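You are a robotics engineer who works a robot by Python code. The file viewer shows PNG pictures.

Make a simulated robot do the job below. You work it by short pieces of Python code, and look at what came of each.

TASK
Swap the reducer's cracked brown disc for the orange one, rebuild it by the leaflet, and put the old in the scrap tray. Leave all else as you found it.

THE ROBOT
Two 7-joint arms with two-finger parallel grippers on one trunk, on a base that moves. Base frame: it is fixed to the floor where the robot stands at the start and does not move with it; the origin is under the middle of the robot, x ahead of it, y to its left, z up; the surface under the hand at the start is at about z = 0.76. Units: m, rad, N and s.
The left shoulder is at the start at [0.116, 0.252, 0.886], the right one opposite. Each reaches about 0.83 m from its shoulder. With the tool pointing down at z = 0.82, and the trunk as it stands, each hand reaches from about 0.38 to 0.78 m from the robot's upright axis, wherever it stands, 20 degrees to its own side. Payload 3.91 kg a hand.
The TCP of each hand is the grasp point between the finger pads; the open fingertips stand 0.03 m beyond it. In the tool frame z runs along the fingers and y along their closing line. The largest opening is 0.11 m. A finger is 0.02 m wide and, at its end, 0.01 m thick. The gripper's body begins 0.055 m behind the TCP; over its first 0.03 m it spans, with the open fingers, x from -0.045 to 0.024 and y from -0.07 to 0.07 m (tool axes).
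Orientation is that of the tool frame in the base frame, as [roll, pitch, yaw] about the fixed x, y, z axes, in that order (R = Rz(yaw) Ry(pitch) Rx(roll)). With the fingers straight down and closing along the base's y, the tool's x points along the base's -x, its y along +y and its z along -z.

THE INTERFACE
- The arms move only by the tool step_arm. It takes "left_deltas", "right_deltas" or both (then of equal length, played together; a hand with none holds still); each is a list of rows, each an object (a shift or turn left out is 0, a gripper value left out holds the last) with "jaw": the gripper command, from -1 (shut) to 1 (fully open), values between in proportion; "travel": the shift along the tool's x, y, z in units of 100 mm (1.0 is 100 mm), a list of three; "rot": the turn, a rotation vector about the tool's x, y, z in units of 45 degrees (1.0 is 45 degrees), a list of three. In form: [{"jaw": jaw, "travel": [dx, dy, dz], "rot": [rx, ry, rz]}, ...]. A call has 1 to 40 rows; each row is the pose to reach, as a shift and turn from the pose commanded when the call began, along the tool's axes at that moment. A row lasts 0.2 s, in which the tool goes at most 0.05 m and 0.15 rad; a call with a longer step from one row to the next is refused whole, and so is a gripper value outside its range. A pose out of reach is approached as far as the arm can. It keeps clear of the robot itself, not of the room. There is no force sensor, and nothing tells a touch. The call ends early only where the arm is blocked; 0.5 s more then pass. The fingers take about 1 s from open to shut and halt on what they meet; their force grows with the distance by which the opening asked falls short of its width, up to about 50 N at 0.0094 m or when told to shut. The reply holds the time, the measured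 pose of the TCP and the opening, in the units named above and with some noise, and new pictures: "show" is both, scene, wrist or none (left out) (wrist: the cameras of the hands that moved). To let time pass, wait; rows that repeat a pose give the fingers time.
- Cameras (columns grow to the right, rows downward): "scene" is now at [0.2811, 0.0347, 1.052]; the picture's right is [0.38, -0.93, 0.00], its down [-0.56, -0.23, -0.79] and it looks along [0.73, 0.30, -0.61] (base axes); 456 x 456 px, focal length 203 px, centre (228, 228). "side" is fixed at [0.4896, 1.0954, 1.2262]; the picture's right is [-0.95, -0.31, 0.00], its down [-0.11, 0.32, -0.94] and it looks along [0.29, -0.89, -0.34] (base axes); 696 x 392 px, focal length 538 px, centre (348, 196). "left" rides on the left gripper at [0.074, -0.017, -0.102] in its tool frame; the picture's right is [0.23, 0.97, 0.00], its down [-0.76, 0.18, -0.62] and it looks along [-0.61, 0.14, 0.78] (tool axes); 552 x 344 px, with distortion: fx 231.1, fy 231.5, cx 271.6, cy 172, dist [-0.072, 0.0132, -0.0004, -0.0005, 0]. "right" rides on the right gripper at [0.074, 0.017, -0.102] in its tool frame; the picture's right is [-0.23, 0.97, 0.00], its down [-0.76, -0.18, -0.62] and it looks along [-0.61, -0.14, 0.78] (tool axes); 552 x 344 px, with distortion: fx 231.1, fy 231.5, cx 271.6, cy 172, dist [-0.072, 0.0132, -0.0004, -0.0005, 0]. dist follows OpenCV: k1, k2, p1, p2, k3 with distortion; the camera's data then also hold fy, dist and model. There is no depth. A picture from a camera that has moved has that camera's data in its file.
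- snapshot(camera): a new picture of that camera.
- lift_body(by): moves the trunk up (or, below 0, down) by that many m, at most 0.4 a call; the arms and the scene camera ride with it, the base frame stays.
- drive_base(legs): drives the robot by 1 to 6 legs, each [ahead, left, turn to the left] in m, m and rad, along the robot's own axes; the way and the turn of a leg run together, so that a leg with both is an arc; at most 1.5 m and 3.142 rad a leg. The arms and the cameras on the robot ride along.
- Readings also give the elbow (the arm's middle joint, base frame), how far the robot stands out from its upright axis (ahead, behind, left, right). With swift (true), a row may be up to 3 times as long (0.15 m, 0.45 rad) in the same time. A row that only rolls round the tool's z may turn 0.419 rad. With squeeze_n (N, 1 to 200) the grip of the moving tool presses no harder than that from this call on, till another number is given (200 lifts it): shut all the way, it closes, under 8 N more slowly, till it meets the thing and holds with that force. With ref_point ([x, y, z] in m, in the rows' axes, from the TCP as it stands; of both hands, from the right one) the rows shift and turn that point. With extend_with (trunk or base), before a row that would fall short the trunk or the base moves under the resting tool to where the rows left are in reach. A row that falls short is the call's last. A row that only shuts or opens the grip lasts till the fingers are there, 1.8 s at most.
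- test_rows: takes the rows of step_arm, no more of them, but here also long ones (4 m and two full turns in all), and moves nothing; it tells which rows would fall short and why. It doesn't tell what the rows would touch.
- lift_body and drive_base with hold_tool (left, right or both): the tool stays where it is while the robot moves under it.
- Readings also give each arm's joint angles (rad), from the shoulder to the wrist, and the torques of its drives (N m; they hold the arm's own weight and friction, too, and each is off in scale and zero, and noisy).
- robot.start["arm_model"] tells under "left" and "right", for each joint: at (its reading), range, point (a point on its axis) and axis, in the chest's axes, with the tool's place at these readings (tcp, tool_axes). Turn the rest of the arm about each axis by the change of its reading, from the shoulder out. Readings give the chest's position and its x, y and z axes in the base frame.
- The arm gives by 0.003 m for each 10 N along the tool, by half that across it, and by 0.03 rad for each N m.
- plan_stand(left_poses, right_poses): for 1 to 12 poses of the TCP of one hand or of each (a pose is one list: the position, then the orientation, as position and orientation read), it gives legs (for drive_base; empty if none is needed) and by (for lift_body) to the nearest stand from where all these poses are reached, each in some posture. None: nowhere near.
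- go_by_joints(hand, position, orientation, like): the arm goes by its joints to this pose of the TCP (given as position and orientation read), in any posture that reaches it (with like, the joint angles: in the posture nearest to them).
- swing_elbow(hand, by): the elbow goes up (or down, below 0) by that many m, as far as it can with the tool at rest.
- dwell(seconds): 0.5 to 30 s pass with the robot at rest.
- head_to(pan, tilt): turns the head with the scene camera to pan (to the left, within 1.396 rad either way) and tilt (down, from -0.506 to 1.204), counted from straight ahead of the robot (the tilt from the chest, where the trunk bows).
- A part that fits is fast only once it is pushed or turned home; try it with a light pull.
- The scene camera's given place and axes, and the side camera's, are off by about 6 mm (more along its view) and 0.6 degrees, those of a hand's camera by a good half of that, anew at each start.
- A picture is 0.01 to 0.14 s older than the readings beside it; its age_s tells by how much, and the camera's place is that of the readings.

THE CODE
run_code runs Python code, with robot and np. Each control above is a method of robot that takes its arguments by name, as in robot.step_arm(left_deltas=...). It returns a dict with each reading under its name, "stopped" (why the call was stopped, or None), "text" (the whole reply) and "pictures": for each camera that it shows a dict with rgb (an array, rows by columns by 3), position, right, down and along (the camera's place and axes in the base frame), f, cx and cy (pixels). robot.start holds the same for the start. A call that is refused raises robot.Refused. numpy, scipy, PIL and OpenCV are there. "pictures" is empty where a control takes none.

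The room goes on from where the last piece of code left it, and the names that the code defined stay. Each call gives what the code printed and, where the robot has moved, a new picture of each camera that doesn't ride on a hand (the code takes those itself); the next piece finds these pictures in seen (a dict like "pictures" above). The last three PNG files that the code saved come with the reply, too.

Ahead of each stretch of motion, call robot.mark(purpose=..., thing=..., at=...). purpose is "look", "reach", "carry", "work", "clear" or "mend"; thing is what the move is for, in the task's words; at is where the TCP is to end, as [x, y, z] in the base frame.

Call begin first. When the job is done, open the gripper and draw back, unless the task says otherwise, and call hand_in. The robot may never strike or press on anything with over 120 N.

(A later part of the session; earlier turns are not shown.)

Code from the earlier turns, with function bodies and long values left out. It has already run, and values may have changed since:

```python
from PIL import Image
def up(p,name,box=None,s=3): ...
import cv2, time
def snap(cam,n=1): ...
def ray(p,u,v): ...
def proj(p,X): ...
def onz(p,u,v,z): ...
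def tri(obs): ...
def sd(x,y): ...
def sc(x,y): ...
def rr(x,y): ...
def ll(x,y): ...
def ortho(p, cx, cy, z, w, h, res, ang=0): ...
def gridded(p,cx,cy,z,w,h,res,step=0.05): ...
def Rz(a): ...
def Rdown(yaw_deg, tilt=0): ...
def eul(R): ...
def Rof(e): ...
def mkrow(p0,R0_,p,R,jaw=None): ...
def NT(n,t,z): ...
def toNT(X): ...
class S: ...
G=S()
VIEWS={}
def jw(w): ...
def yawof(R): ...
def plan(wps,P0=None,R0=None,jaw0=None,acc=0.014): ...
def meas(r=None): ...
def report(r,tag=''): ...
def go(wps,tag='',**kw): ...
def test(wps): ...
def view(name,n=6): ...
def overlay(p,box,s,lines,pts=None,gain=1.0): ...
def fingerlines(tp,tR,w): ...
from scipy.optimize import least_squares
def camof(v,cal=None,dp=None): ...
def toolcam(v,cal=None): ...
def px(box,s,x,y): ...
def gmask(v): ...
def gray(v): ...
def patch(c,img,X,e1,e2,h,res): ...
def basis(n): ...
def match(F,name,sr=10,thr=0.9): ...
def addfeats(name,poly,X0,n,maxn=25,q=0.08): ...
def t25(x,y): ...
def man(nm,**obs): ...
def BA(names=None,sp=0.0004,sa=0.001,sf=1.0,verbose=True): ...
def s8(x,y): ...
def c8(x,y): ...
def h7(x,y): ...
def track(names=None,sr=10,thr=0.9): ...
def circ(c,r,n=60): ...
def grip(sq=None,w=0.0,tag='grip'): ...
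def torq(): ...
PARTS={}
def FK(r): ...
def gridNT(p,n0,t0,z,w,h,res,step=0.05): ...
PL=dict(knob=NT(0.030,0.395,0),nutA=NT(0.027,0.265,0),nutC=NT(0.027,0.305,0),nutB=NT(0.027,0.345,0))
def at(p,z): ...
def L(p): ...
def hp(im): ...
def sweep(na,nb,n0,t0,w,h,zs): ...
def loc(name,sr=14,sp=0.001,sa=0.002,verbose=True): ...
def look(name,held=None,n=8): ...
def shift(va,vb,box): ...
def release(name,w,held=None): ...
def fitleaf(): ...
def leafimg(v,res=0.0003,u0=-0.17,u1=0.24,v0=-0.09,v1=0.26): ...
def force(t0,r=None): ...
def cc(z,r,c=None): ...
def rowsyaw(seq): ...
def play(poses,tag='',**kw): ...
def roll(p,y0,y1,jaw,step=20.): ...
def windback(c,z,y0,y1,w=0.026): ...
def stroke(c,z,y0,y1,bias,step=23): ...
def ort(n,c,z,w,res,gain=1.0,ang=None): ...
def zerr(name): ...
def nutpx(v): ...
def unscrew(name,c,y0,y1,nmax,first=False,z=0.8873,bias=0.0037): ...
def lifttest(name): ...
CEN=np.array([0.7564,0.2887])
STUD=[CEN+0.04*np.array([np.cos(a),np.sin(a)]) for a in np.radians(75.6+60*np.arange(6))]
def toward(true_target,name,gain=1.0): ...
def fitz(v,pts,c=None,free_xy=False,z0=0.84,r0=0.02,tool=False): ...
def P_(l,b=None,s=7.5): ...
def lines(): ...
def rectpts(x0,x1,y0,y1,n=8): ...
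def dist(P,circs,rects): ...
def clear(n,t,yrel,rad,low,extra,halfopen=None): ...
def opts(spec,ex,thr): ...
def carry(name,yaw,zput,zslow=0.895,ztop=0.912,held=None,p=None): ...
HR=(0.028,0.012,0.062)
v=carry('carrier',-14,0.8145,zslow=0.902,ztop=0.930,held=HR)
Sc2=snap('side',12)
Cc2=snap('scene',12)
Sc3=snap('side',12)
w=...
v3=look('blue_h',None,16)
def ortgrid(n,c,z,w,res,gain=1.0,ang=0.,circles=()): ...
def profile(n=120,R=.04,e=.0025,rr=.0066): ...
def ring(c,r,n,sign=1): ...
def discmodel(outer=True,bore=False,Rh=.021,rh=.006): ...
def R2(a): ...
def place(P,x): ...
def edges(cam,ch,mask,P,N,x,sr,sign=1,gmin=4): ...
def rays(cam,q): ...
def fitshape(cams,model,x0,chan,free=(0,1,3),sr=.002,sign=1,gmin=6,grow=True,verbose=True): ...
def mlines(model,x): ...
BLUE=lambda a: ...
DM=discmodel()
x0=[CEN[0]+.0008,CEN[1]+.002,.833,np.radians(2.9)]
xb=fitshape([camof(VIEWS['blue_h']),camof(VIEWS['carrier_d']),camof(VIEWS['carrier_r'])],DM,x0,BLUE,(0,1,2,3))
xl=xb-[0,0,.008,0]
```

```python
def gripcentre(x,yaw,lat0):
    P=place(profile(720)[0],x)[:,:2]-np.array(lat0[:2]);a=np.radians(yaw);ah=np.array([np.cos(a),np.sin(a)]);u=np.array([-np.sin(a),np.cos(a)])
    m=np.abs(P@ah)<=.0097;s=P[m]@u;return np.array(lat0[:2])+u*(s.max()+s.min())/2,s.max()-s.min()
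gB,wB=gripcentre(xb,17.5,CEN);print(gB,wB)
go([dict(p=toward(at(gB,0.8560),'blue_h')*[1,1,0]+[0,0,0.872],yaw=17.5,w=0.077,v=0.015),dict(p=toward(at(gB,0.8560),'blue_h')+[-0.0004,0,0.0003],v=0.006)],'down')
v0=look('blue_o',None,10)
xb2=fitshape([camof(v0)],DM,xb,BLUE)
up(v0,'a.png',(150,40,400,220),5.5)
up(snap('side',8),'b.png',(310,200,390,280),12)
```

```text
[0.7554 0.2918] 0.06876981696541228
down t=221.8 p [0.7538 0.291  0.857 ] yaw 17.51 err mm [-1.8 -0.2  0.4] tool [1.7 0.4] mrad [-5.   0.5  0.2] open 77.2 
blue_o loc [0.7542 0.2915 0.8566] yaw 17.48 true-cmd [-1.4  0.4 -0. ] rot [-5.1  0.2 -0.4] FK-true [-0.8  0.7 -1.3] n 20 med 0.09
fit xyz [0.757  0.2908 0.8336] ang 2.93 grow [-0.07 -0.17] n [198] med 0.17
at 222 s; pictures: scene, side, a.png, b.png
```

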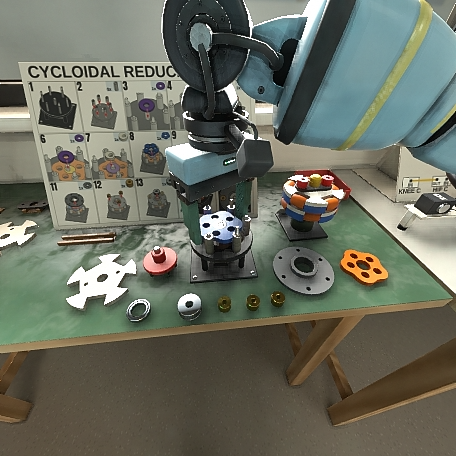

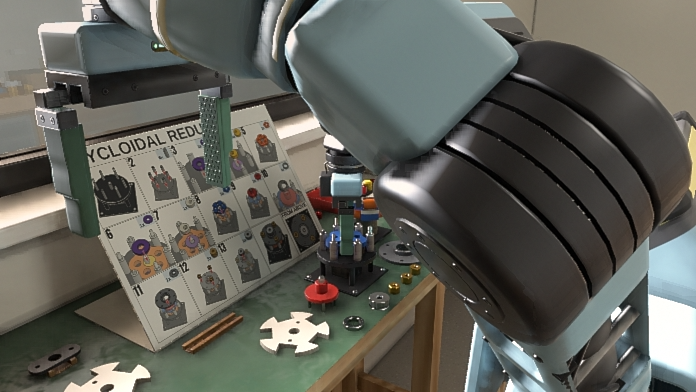

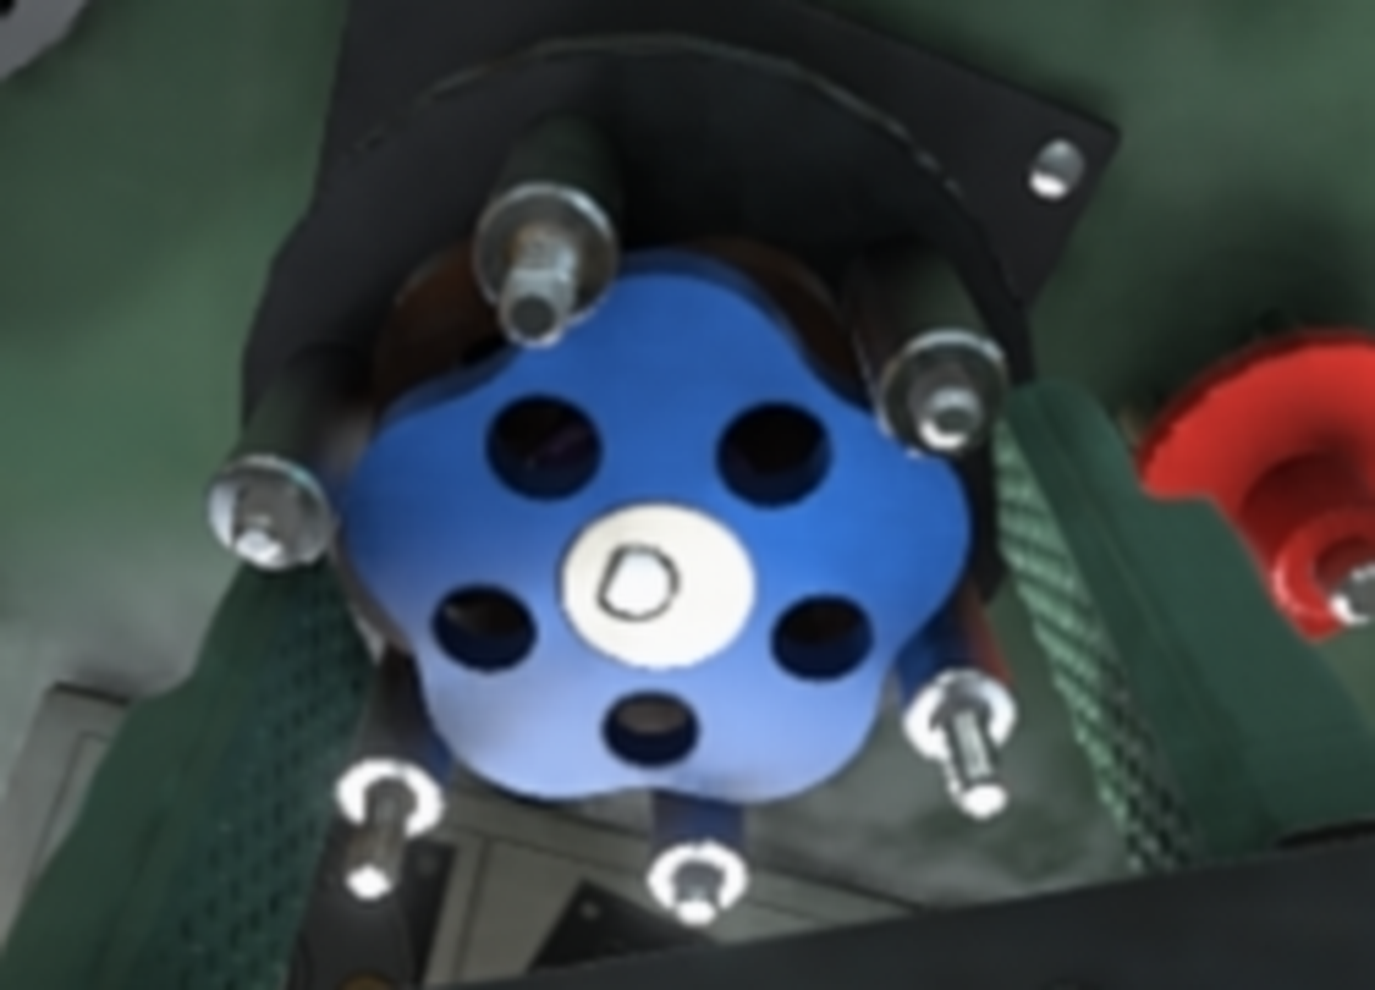

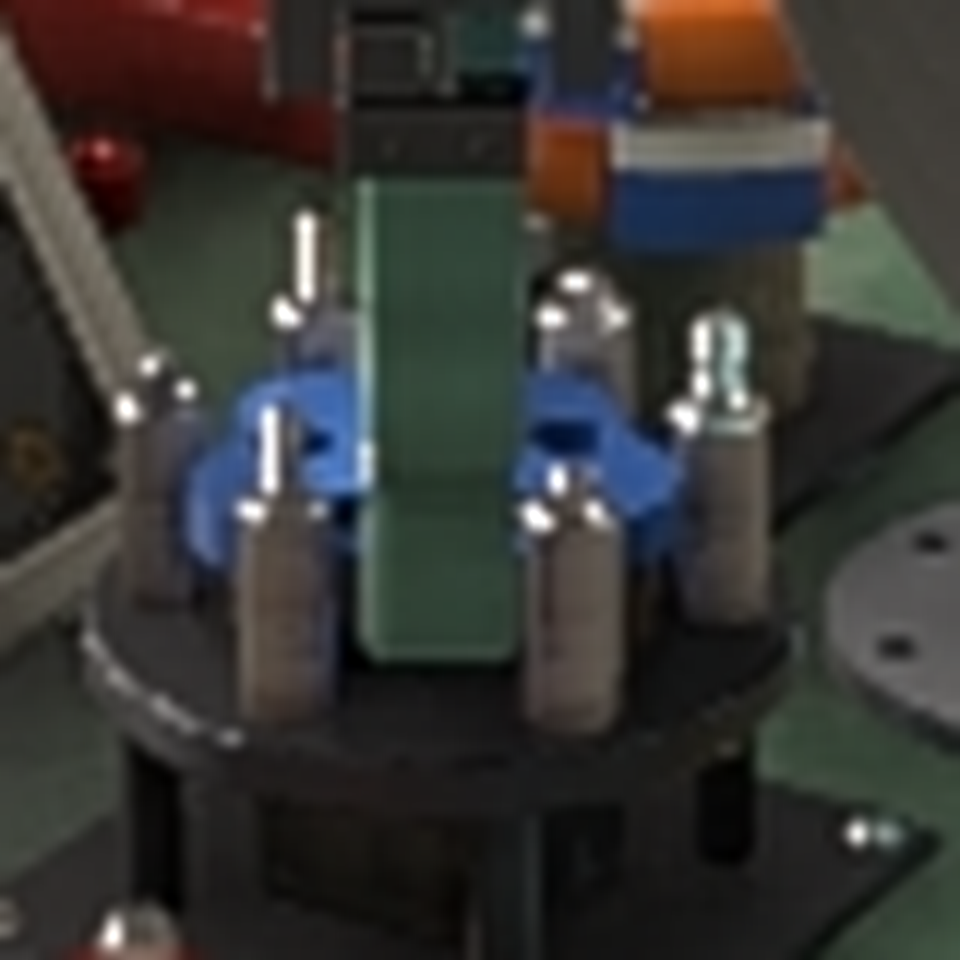

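```python
HD=(0.038,0.02,0.033)
go([dict(p=G.P+[0.0013,0.0004,-0.0005],v=0.003)],'adj')
grip(20); t0=torq()
v=look('blue_g',HD,12); xb3=fitshape([camof(v)],DM,xb,BLUE)
PARTS['blue']=dict(label='blue disc',g='blue_g',w=G.last['right_opening'])
robot.mark(purpose='carry',thing='blue disc',at=L(at(PL['cover'],0.805)))
go([dict(p=G.P+[0,0,0.010],v=0.003)],'lift'); v2=look('blue_p',HD,12); print(force(t0))
dz=camof(v2)['tp2'][2]-camof(v)['tp2'][2]
xb4=fitshape([camof(v2)],DM,xb3+[0,0,dz,0],BLUE)
Image.fromarray(np.hstack([overlay(x,(190,60,350,210),4.4,[],gain=1.2) for x in(camof(v),camof(v2))])).save('a.png')
up(snap('side',8),'b.png',(310,200,390,280),12)
```

```text
adj t=222.2 p [0.7558 0.2925 0.8573] yaw 17.51 err mm [-1.1  0.9  1.2] tool [0.7 1.2] mrad [-5.   0.5  0.2] open 77.2 
grip t=223.2 p [0.7558 0.2926 0.8573] yaw 17.51 err mm [-1.1  1.   1.2] tool [0.7 1.3] mrad [-5.   0.5  0.2] open 67.5 
blue_g loc [0.7554 0.2923 0.8569] yaw 17.54 true-cmd [-1.5  0.7  0.8] rot [-4.7  0.5  0.7] FK-true [-1.   1.3 -1.3] n 22 med 0.11
fit xyz [0.7573 0.291  0.8336] ang 3.03 grow [-0.11 -0.31] n [183] med 0.13
lift t=224.4 p [0.7552 0.2927 0.8661] yaw 17.57 err mm [-1.7  1.1 -0. ] tool [1.3 1.6] mrad [-4.6  2.7  1.2] open 67.5 
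blue_p loc [0.7559 0.2924 0.8661] yaw 17.56 true-cmd [-1.   0.8 -0.1] rot [-4.1  1.7  1.1] FK-true [-0.9  0.5 -1.5] n 24 med 0.12
[-1.1 -0.6  4.4]
fit xyz [0.7577 0.291  0.8427] ang 3.04 grow [-0.14 -0.07] n [182] med 0.13
at 224 s; pictures: scene, side, a.png, b.png
```

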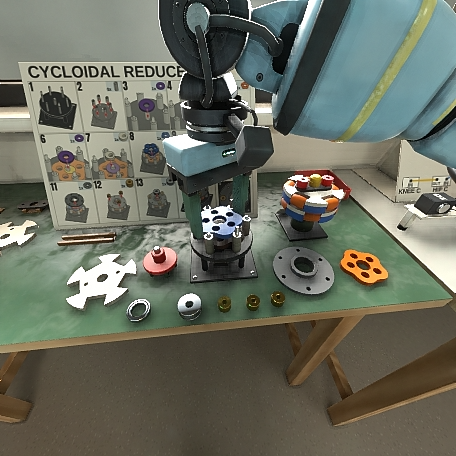

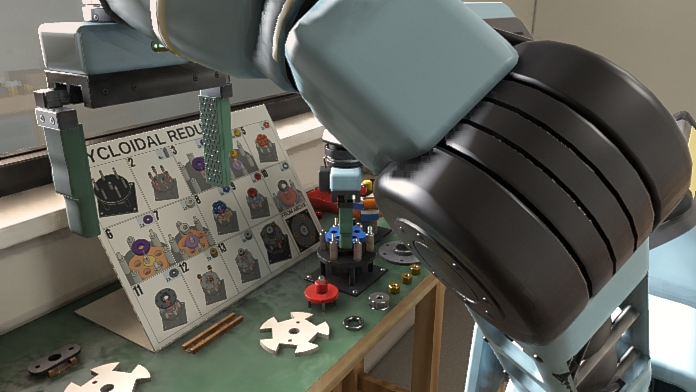

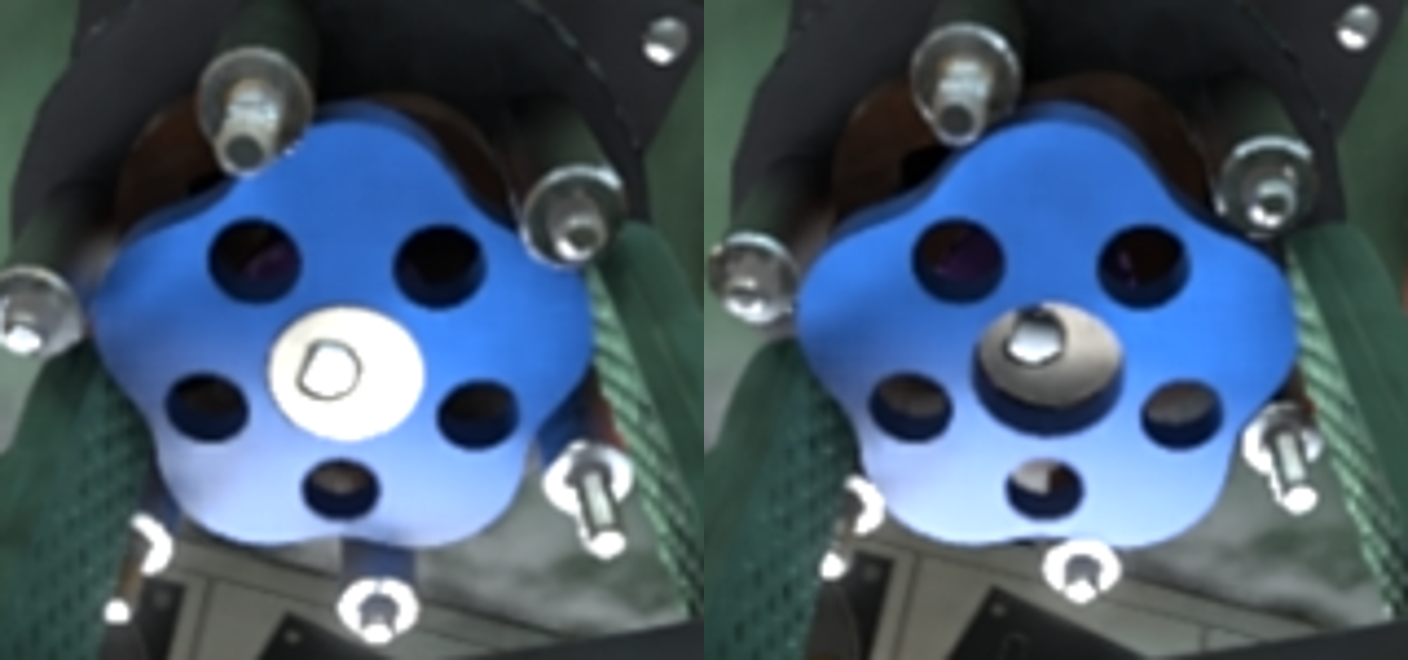

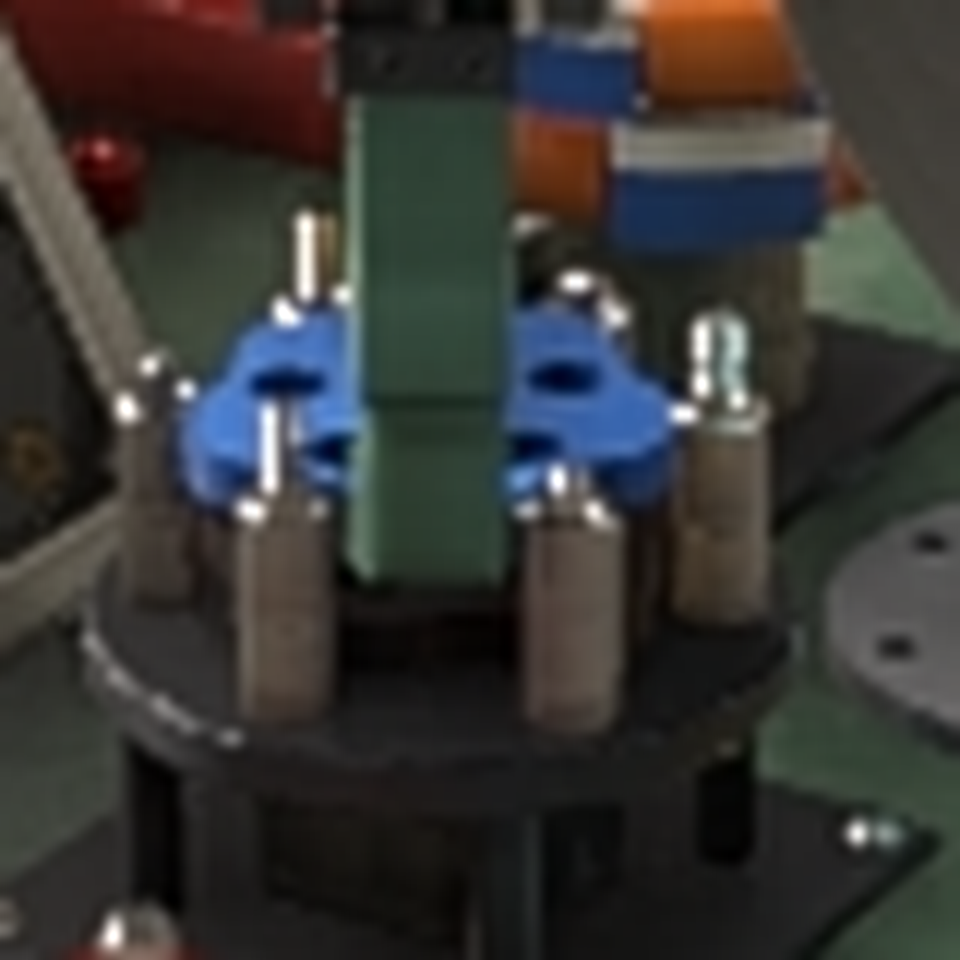

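```python
PL['blue']=np.array([0.6760,0.1750,0])
v=carry('blue',-20,0.8040,zslow=0.880,ztop=0.903,held=HD)
print(shift(VIEWS['blue_p'],v,(225,100,315,125)))
up(v,'a.png',None,2.5)
Image.fromarray(np.hstack([overlay(snap('side',8),(312,195,382,280),10,[],gain=1.4),overlay(snap('scene',8),(265,225,345,310),10,[])])).save('b.png')
```

```text
blue down t=227.9 p [0.6751 0.176  0.8049] yaw -20.03 err mm [-0.9  1.   0.9] tool [1.2 0.6] mrad [-4.   2.5 -0.5] open 67.5 
few features 2
blue_d loc [0.6751 0.176  0.8049] yaw -20.03 true-cmd [-0.9  1.   0.9] rot [-4.   2.5 -0.5] FK-true [-0.1  0.3 -1.2] n 2 med -1.00
[16.   -1.19  7.04  0.09 -0.13  0.38  0.12]
(0.0, 0.125, 0.9)
at 228 s; pictures: scene, side, a.png, b.png
```

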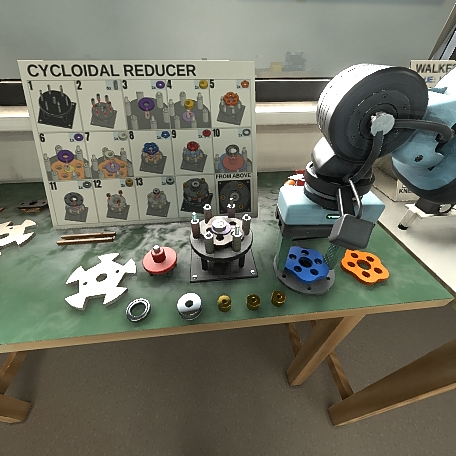

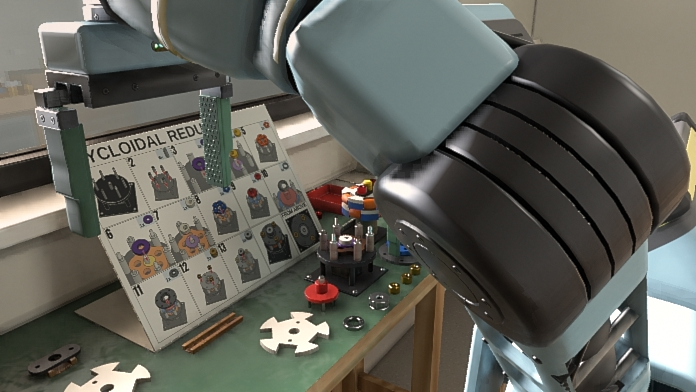

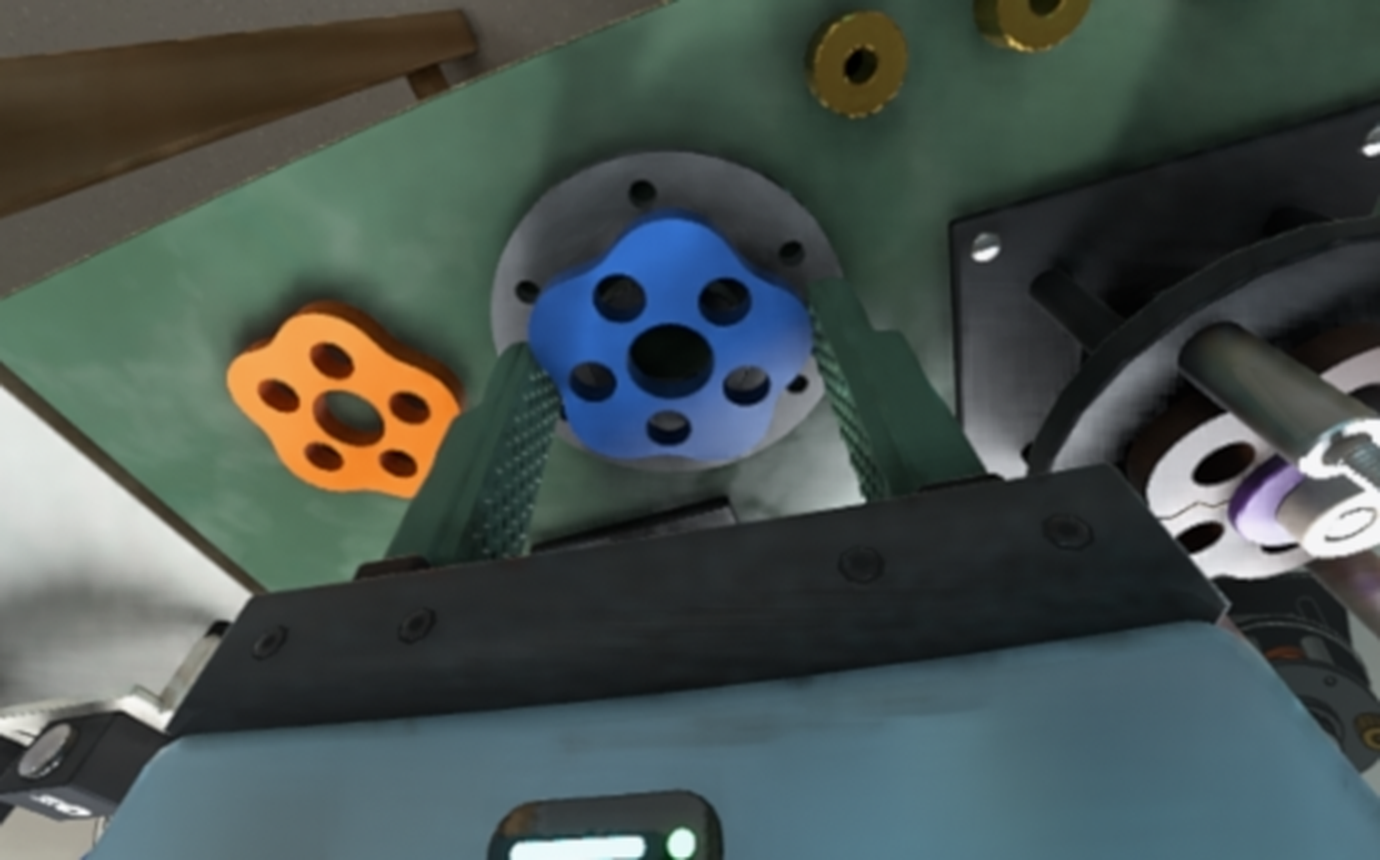

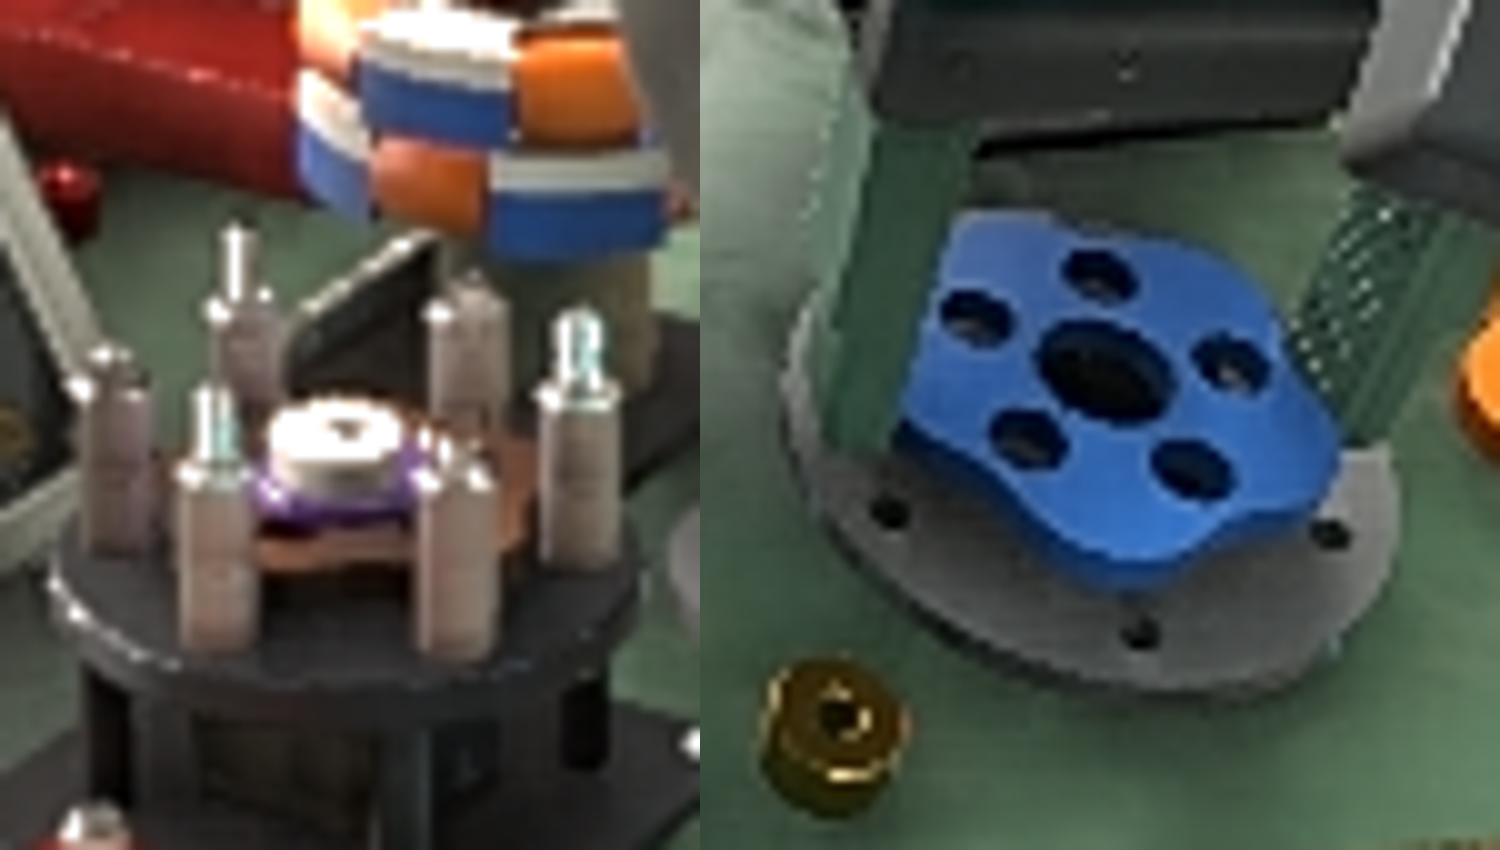

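```python
v2=release('blue',0.079,HD); print(shift(VIEWS['blue_d'],v2,(225,100,315,175)))
robot.mark(purpose='reach',thing='white cam',at=L(at(xb,0.857)))
w=[dict(p=at(G.P,0.825),v=0.02),dict(p=at(G.P,0.903),r=0.015),dict(p=at(xb,0.903),yaw=15.6,w=0.033,r=0.008),dict(p=at(xb,0.875),v=0.015)]
go(w,'over cam')
v3=look('cam_h',None,16)
Image.fromarray(overlay(camof(v3),(190,40,350,200),7.5,[],gain=1.3)).save('b.png')
Image.fromarray(ortgrid('cam_h',CEN,0.8336,0.05,0.00005,1.0,0,[(CEN,.004),(xb,.011)])).save('a.png')
```

```text
release t=228.5 p [0.6765 0.1755 0.8016] yaw -20.03 err mm [ 0.5  0.5 -2.4] tool [-0.3  0.6] mrad [-1.4  3.7 -0.5] open 78.3 
few features 1
blue_r loc [0.6765 0.1755 0.8016] yaw -20.03 true-cmd [ 0.5  0.5 -2.4] rot [-1.4  3.7 -0.5] FK-true [-1.3  0.8  0.4] n 1 med -1.00
(0.125, 1.875, 0.99)
over cam t=231.2 p [0.7588 0.2929 0.8737] yaw 15.68 err mm [ 1.7  2.1 -1.3] tool [-2.2  1.6] mrad [-1.1  1.8  1.3] open 39.4 
cam_h loc [0.7586 0.2925 0.8744] yaw 15.67 true-cmd [ 1.6  1.8 -0.6] rot [0.4 0.9 1.2] FK-true [-0.7 -0.3  0. ] n 26 med 0.10
at 231 s; pictures: scene, side, b.png, a.png
```

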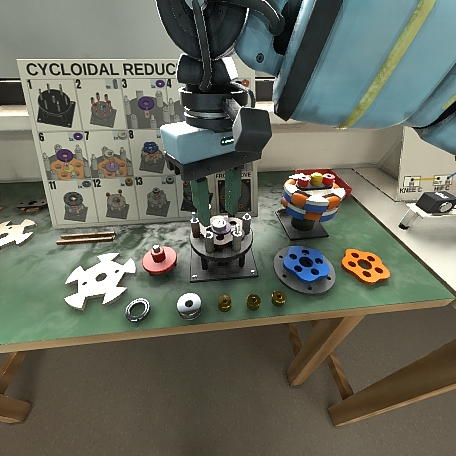

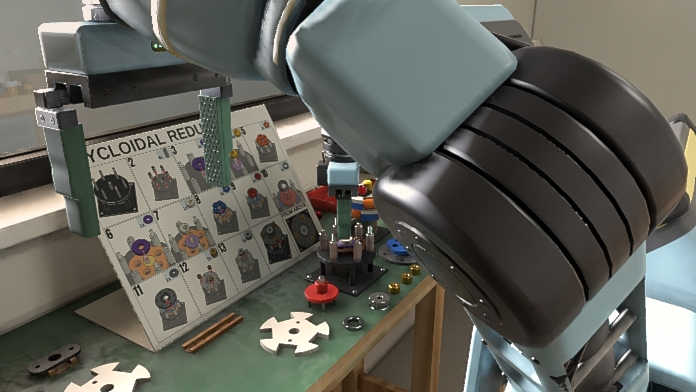

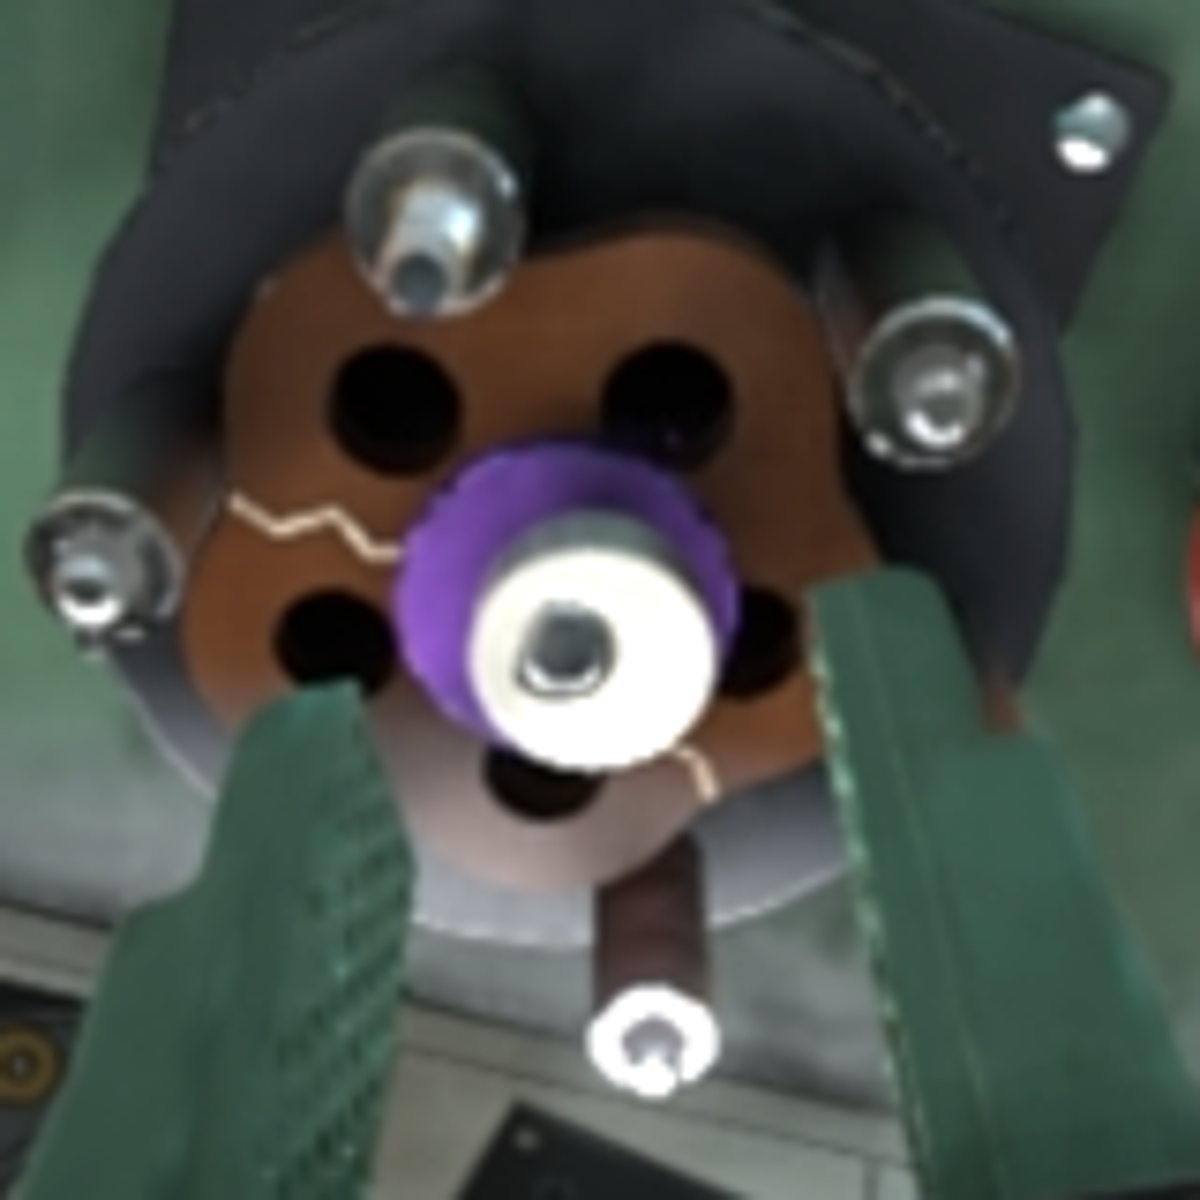

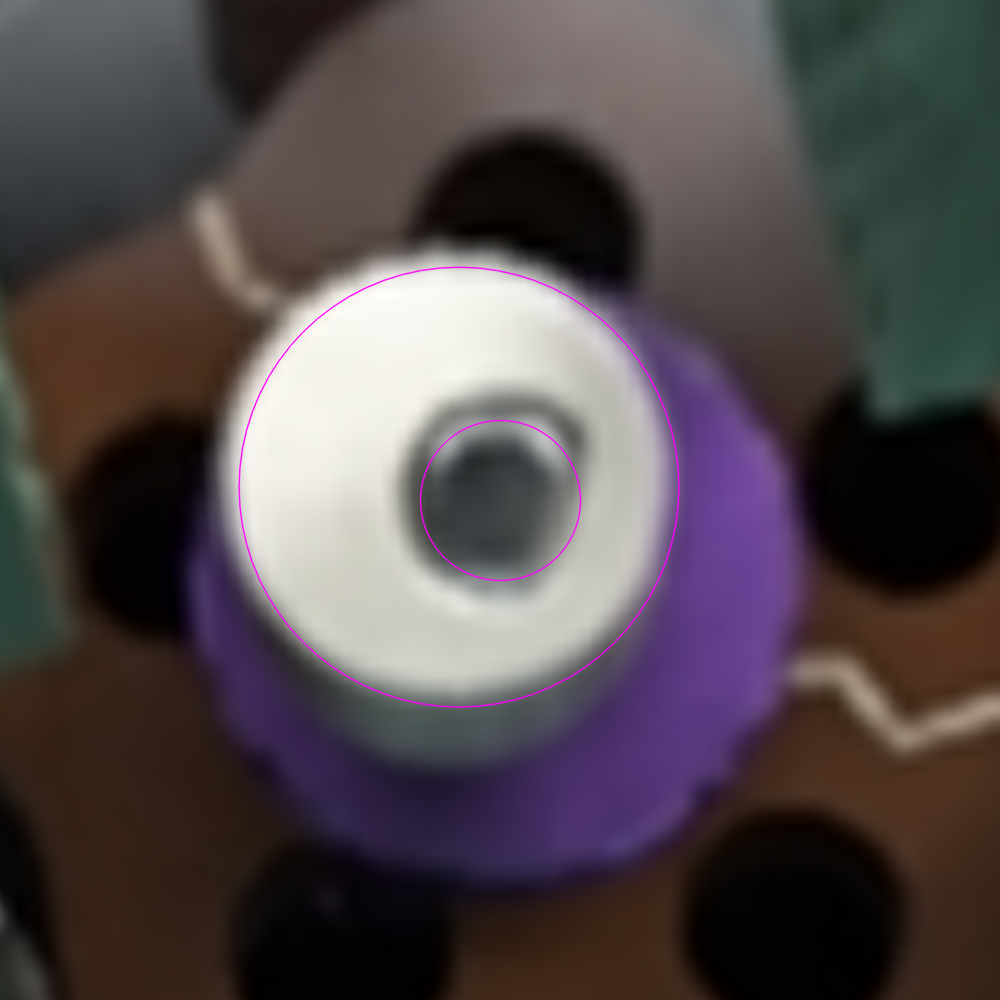

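```python
DMo=discmodel(Rh=.021)
def dm_lobe():
    P,N,g=discmodel(); k=g==g.max(); P=P.copy();N=N.copy();P[k]=P[k]@R2(np.radians(36)).T;N[k]=N[k]@R2(np.radians(36)).T;return P,N,g
DO=dm_lobe()
RED=lambda a:a[...,0]*1.5
xbr=fitshape([camof(VIEWS['cam_h'])],DO,[CEN[0]-.0007,CEN[1]-.0022,.8216,np.radians(3)],RED,gmin=5);print((xbr[:2]-CEN)*1000)
def disk(r,n=60): P,N=ring((0,0),r,n); return P,N,np.zeros(n,int)
WHITE=lambda a:a[...,1]
xc=fitshape([camof(VIEWS['cam_h'])],disk(.011),[0.7577,0.2913,0.8338,0],WHITE,(0,1),sr=.0015);print((xc[:2]-CEN)*1000)
HK=(0.012,0.02,0.033)
go([dict(p=toward([0.7574,0.2912,0.8570],'cam_h'),v=0.007)],'down')
v0=look('cam_o',None,10)
xc=fitshape([camof(v0)],disk(.011),xc,WHITE,(0,1),sr=.0015)
Image.fromarray(overlay(camof(v0),(200,60,340,200),8,mlines(DO,xbr)+[cc(.8256,.0155)],gain=1.3)).save('a.png')
up(snap('side',8),'b.png',(310,200,390,280),12)
```

```text
fit xyz [0.7558 0.286  0.8216] ang 3.56 grow [-0.11 -0.31] n [151] med 0.20
[-0.6376 -2.6927]
fit xyz [0.7576 0.2914 0.8338] ang 0.00 grow [0.07 0.  ] n [60] med 0.06
[1.2022 2.6966]
down t=232.3 p [0.7567 0.2902 0.8557] yaw 15.56 err mm [ 0.9  0.8 -1.9] tool [-1.   0.5] mrad [-1.1  1.8 -0.7] open 33.5 
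cam_o loc [0.7569 0.2905 0.8569] yaw 15.61 true-cmd [ 1.1  1.1 -0.7] rot [-0.2  1.2  0.2] FK-true [-0.8 -0.2 -0. ] n 24 med 0.14
fit xyz [0.7574 0.2913 0.8338] ang 0.00 grow [-0.  0.] n [60] med 0.10
at 232 s; pictures: scene, side, a.png, b.png
```

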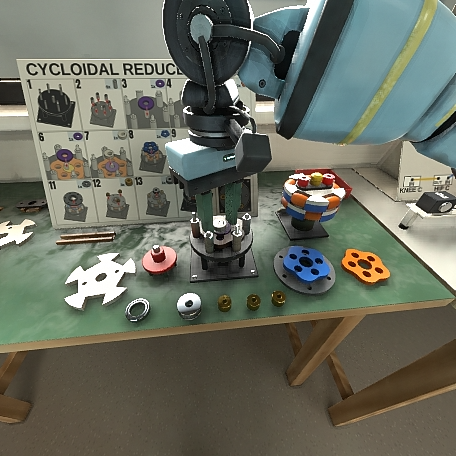

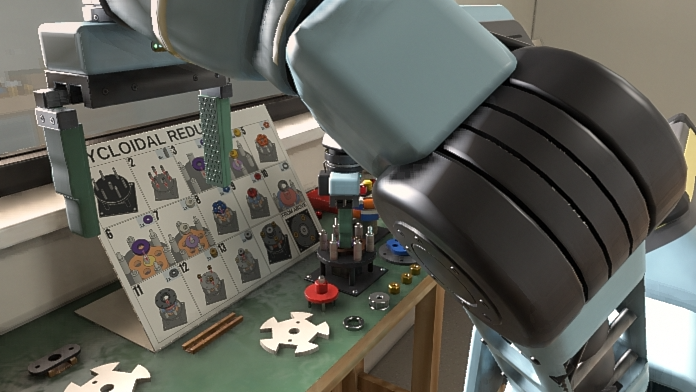

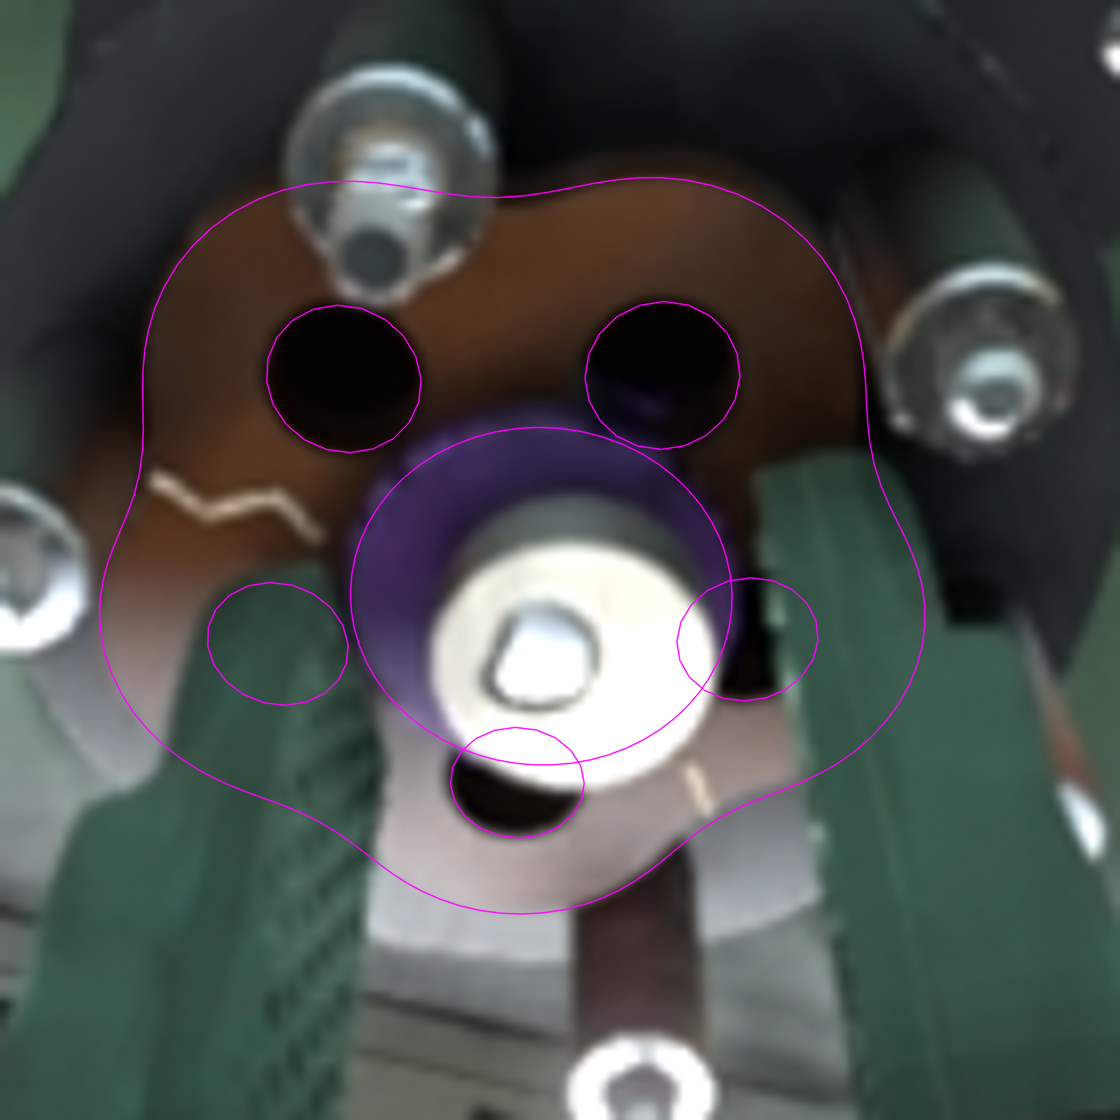

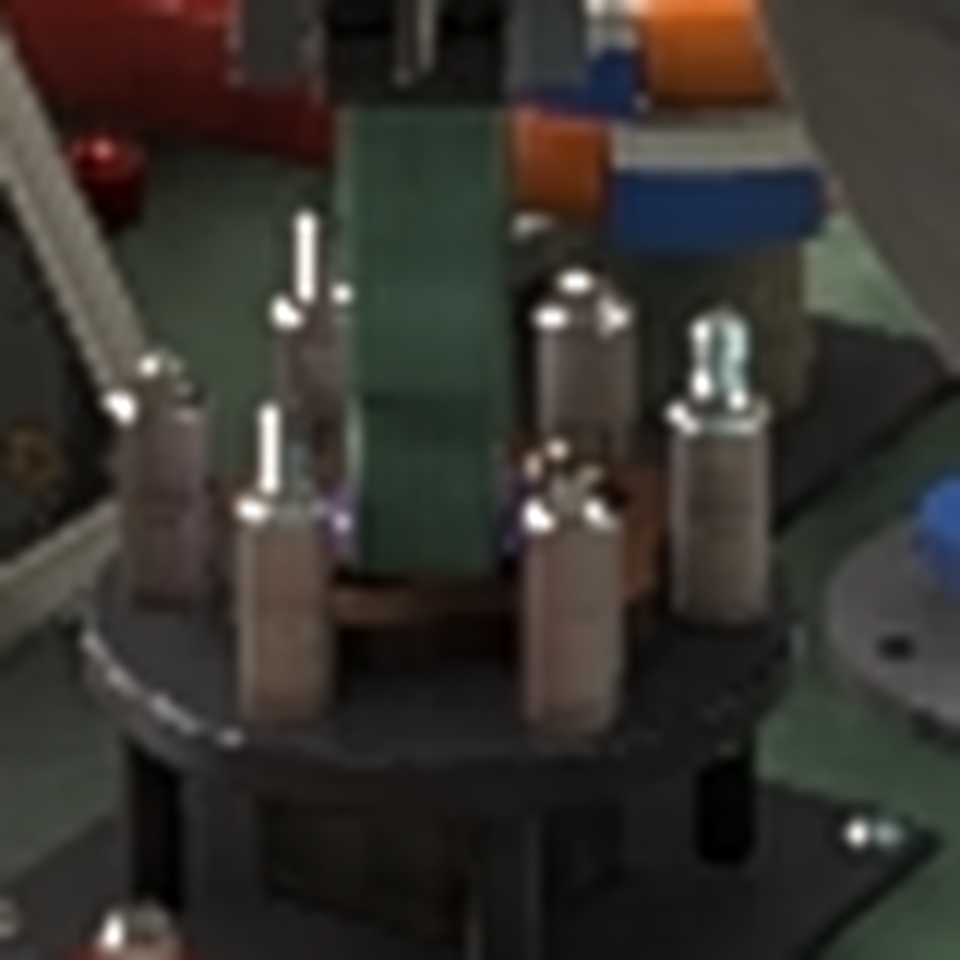

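```python
go([dict(p=G.P+[0.0004,0.0007,0],v=0.003)],'adj')
grip(25); t0=torq()
v=look('cam_g',HK,14); xc2=fitshape([camof(v)],disk(.011),xc,WHITE,(0,1),sr=.0015)
PARTS['cam']=dict(label='white cam',g='cam_g',w=G.last['right_opening'])
robot.mark(purpose='carry',thing='white cam',at=L(at(PL['cam'],0.791)))
go([dict(p=G.P+[0,0,0.012],v=0.003)],'lift'); v2=look('cam_p',HK,14); print(force(t0))
Image.fromarray(np.hstack([overlay(x,(225,90,315,190),7.5,[],gain=1.0) for x in(camof(v),camof(v2))])).save('a.png')
up(snap('side',8),'b.png',(310,200,390,280),12)
```

```text
adj t=232.6 p [0.7566 0.29   0.8555] yaw 15.56 err mm [ 0.4 -0.1 -2.1] tool [-0.3 -0.2] mrad [-1.1  1.8 -0.7] open 33.5 
grip t=233.6 p [0.7577 0.2917 0.8562] yaw 15.68 err mm [ 1.5  1.6 -1.4] tool [-1.8  1.1] mrad [-1.1  1.8  1.3] open 21.3 
cam_g loc [0.7573 0.2913 0.8567] yaw 15.69 true-cmd [ 1.   1.1 -0.9] rot [-0.2  1.4  1.5] FK-true [-1.  -0.7  0.1] n 24 med 0.14
fit xyz [0.7577 0.2911 0.8338] ang 0.00 grow [-0.01  0.  ] n [21] med 0.04
lift t=235.1 p [0.756  0.2907 0.8677] yaw 15.56 err mm [-0.2  0.6 -1.9] tool [0.1 0.6] mrad [-1.1  1.8 -0.7] open 21.3 
cam_p loc [0.7563 0.2908 0.8687] yaw 15.61 true-cmd [ 0.   0.7 -0.9] rot [0.1 0.8 0.1] FK-true [-0.8 -0.3  0.3] n 24 med 0.13
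[-0.2 -0.1 -0.5]
at 235 s; pictures: scene, side, a.png, b.png
```

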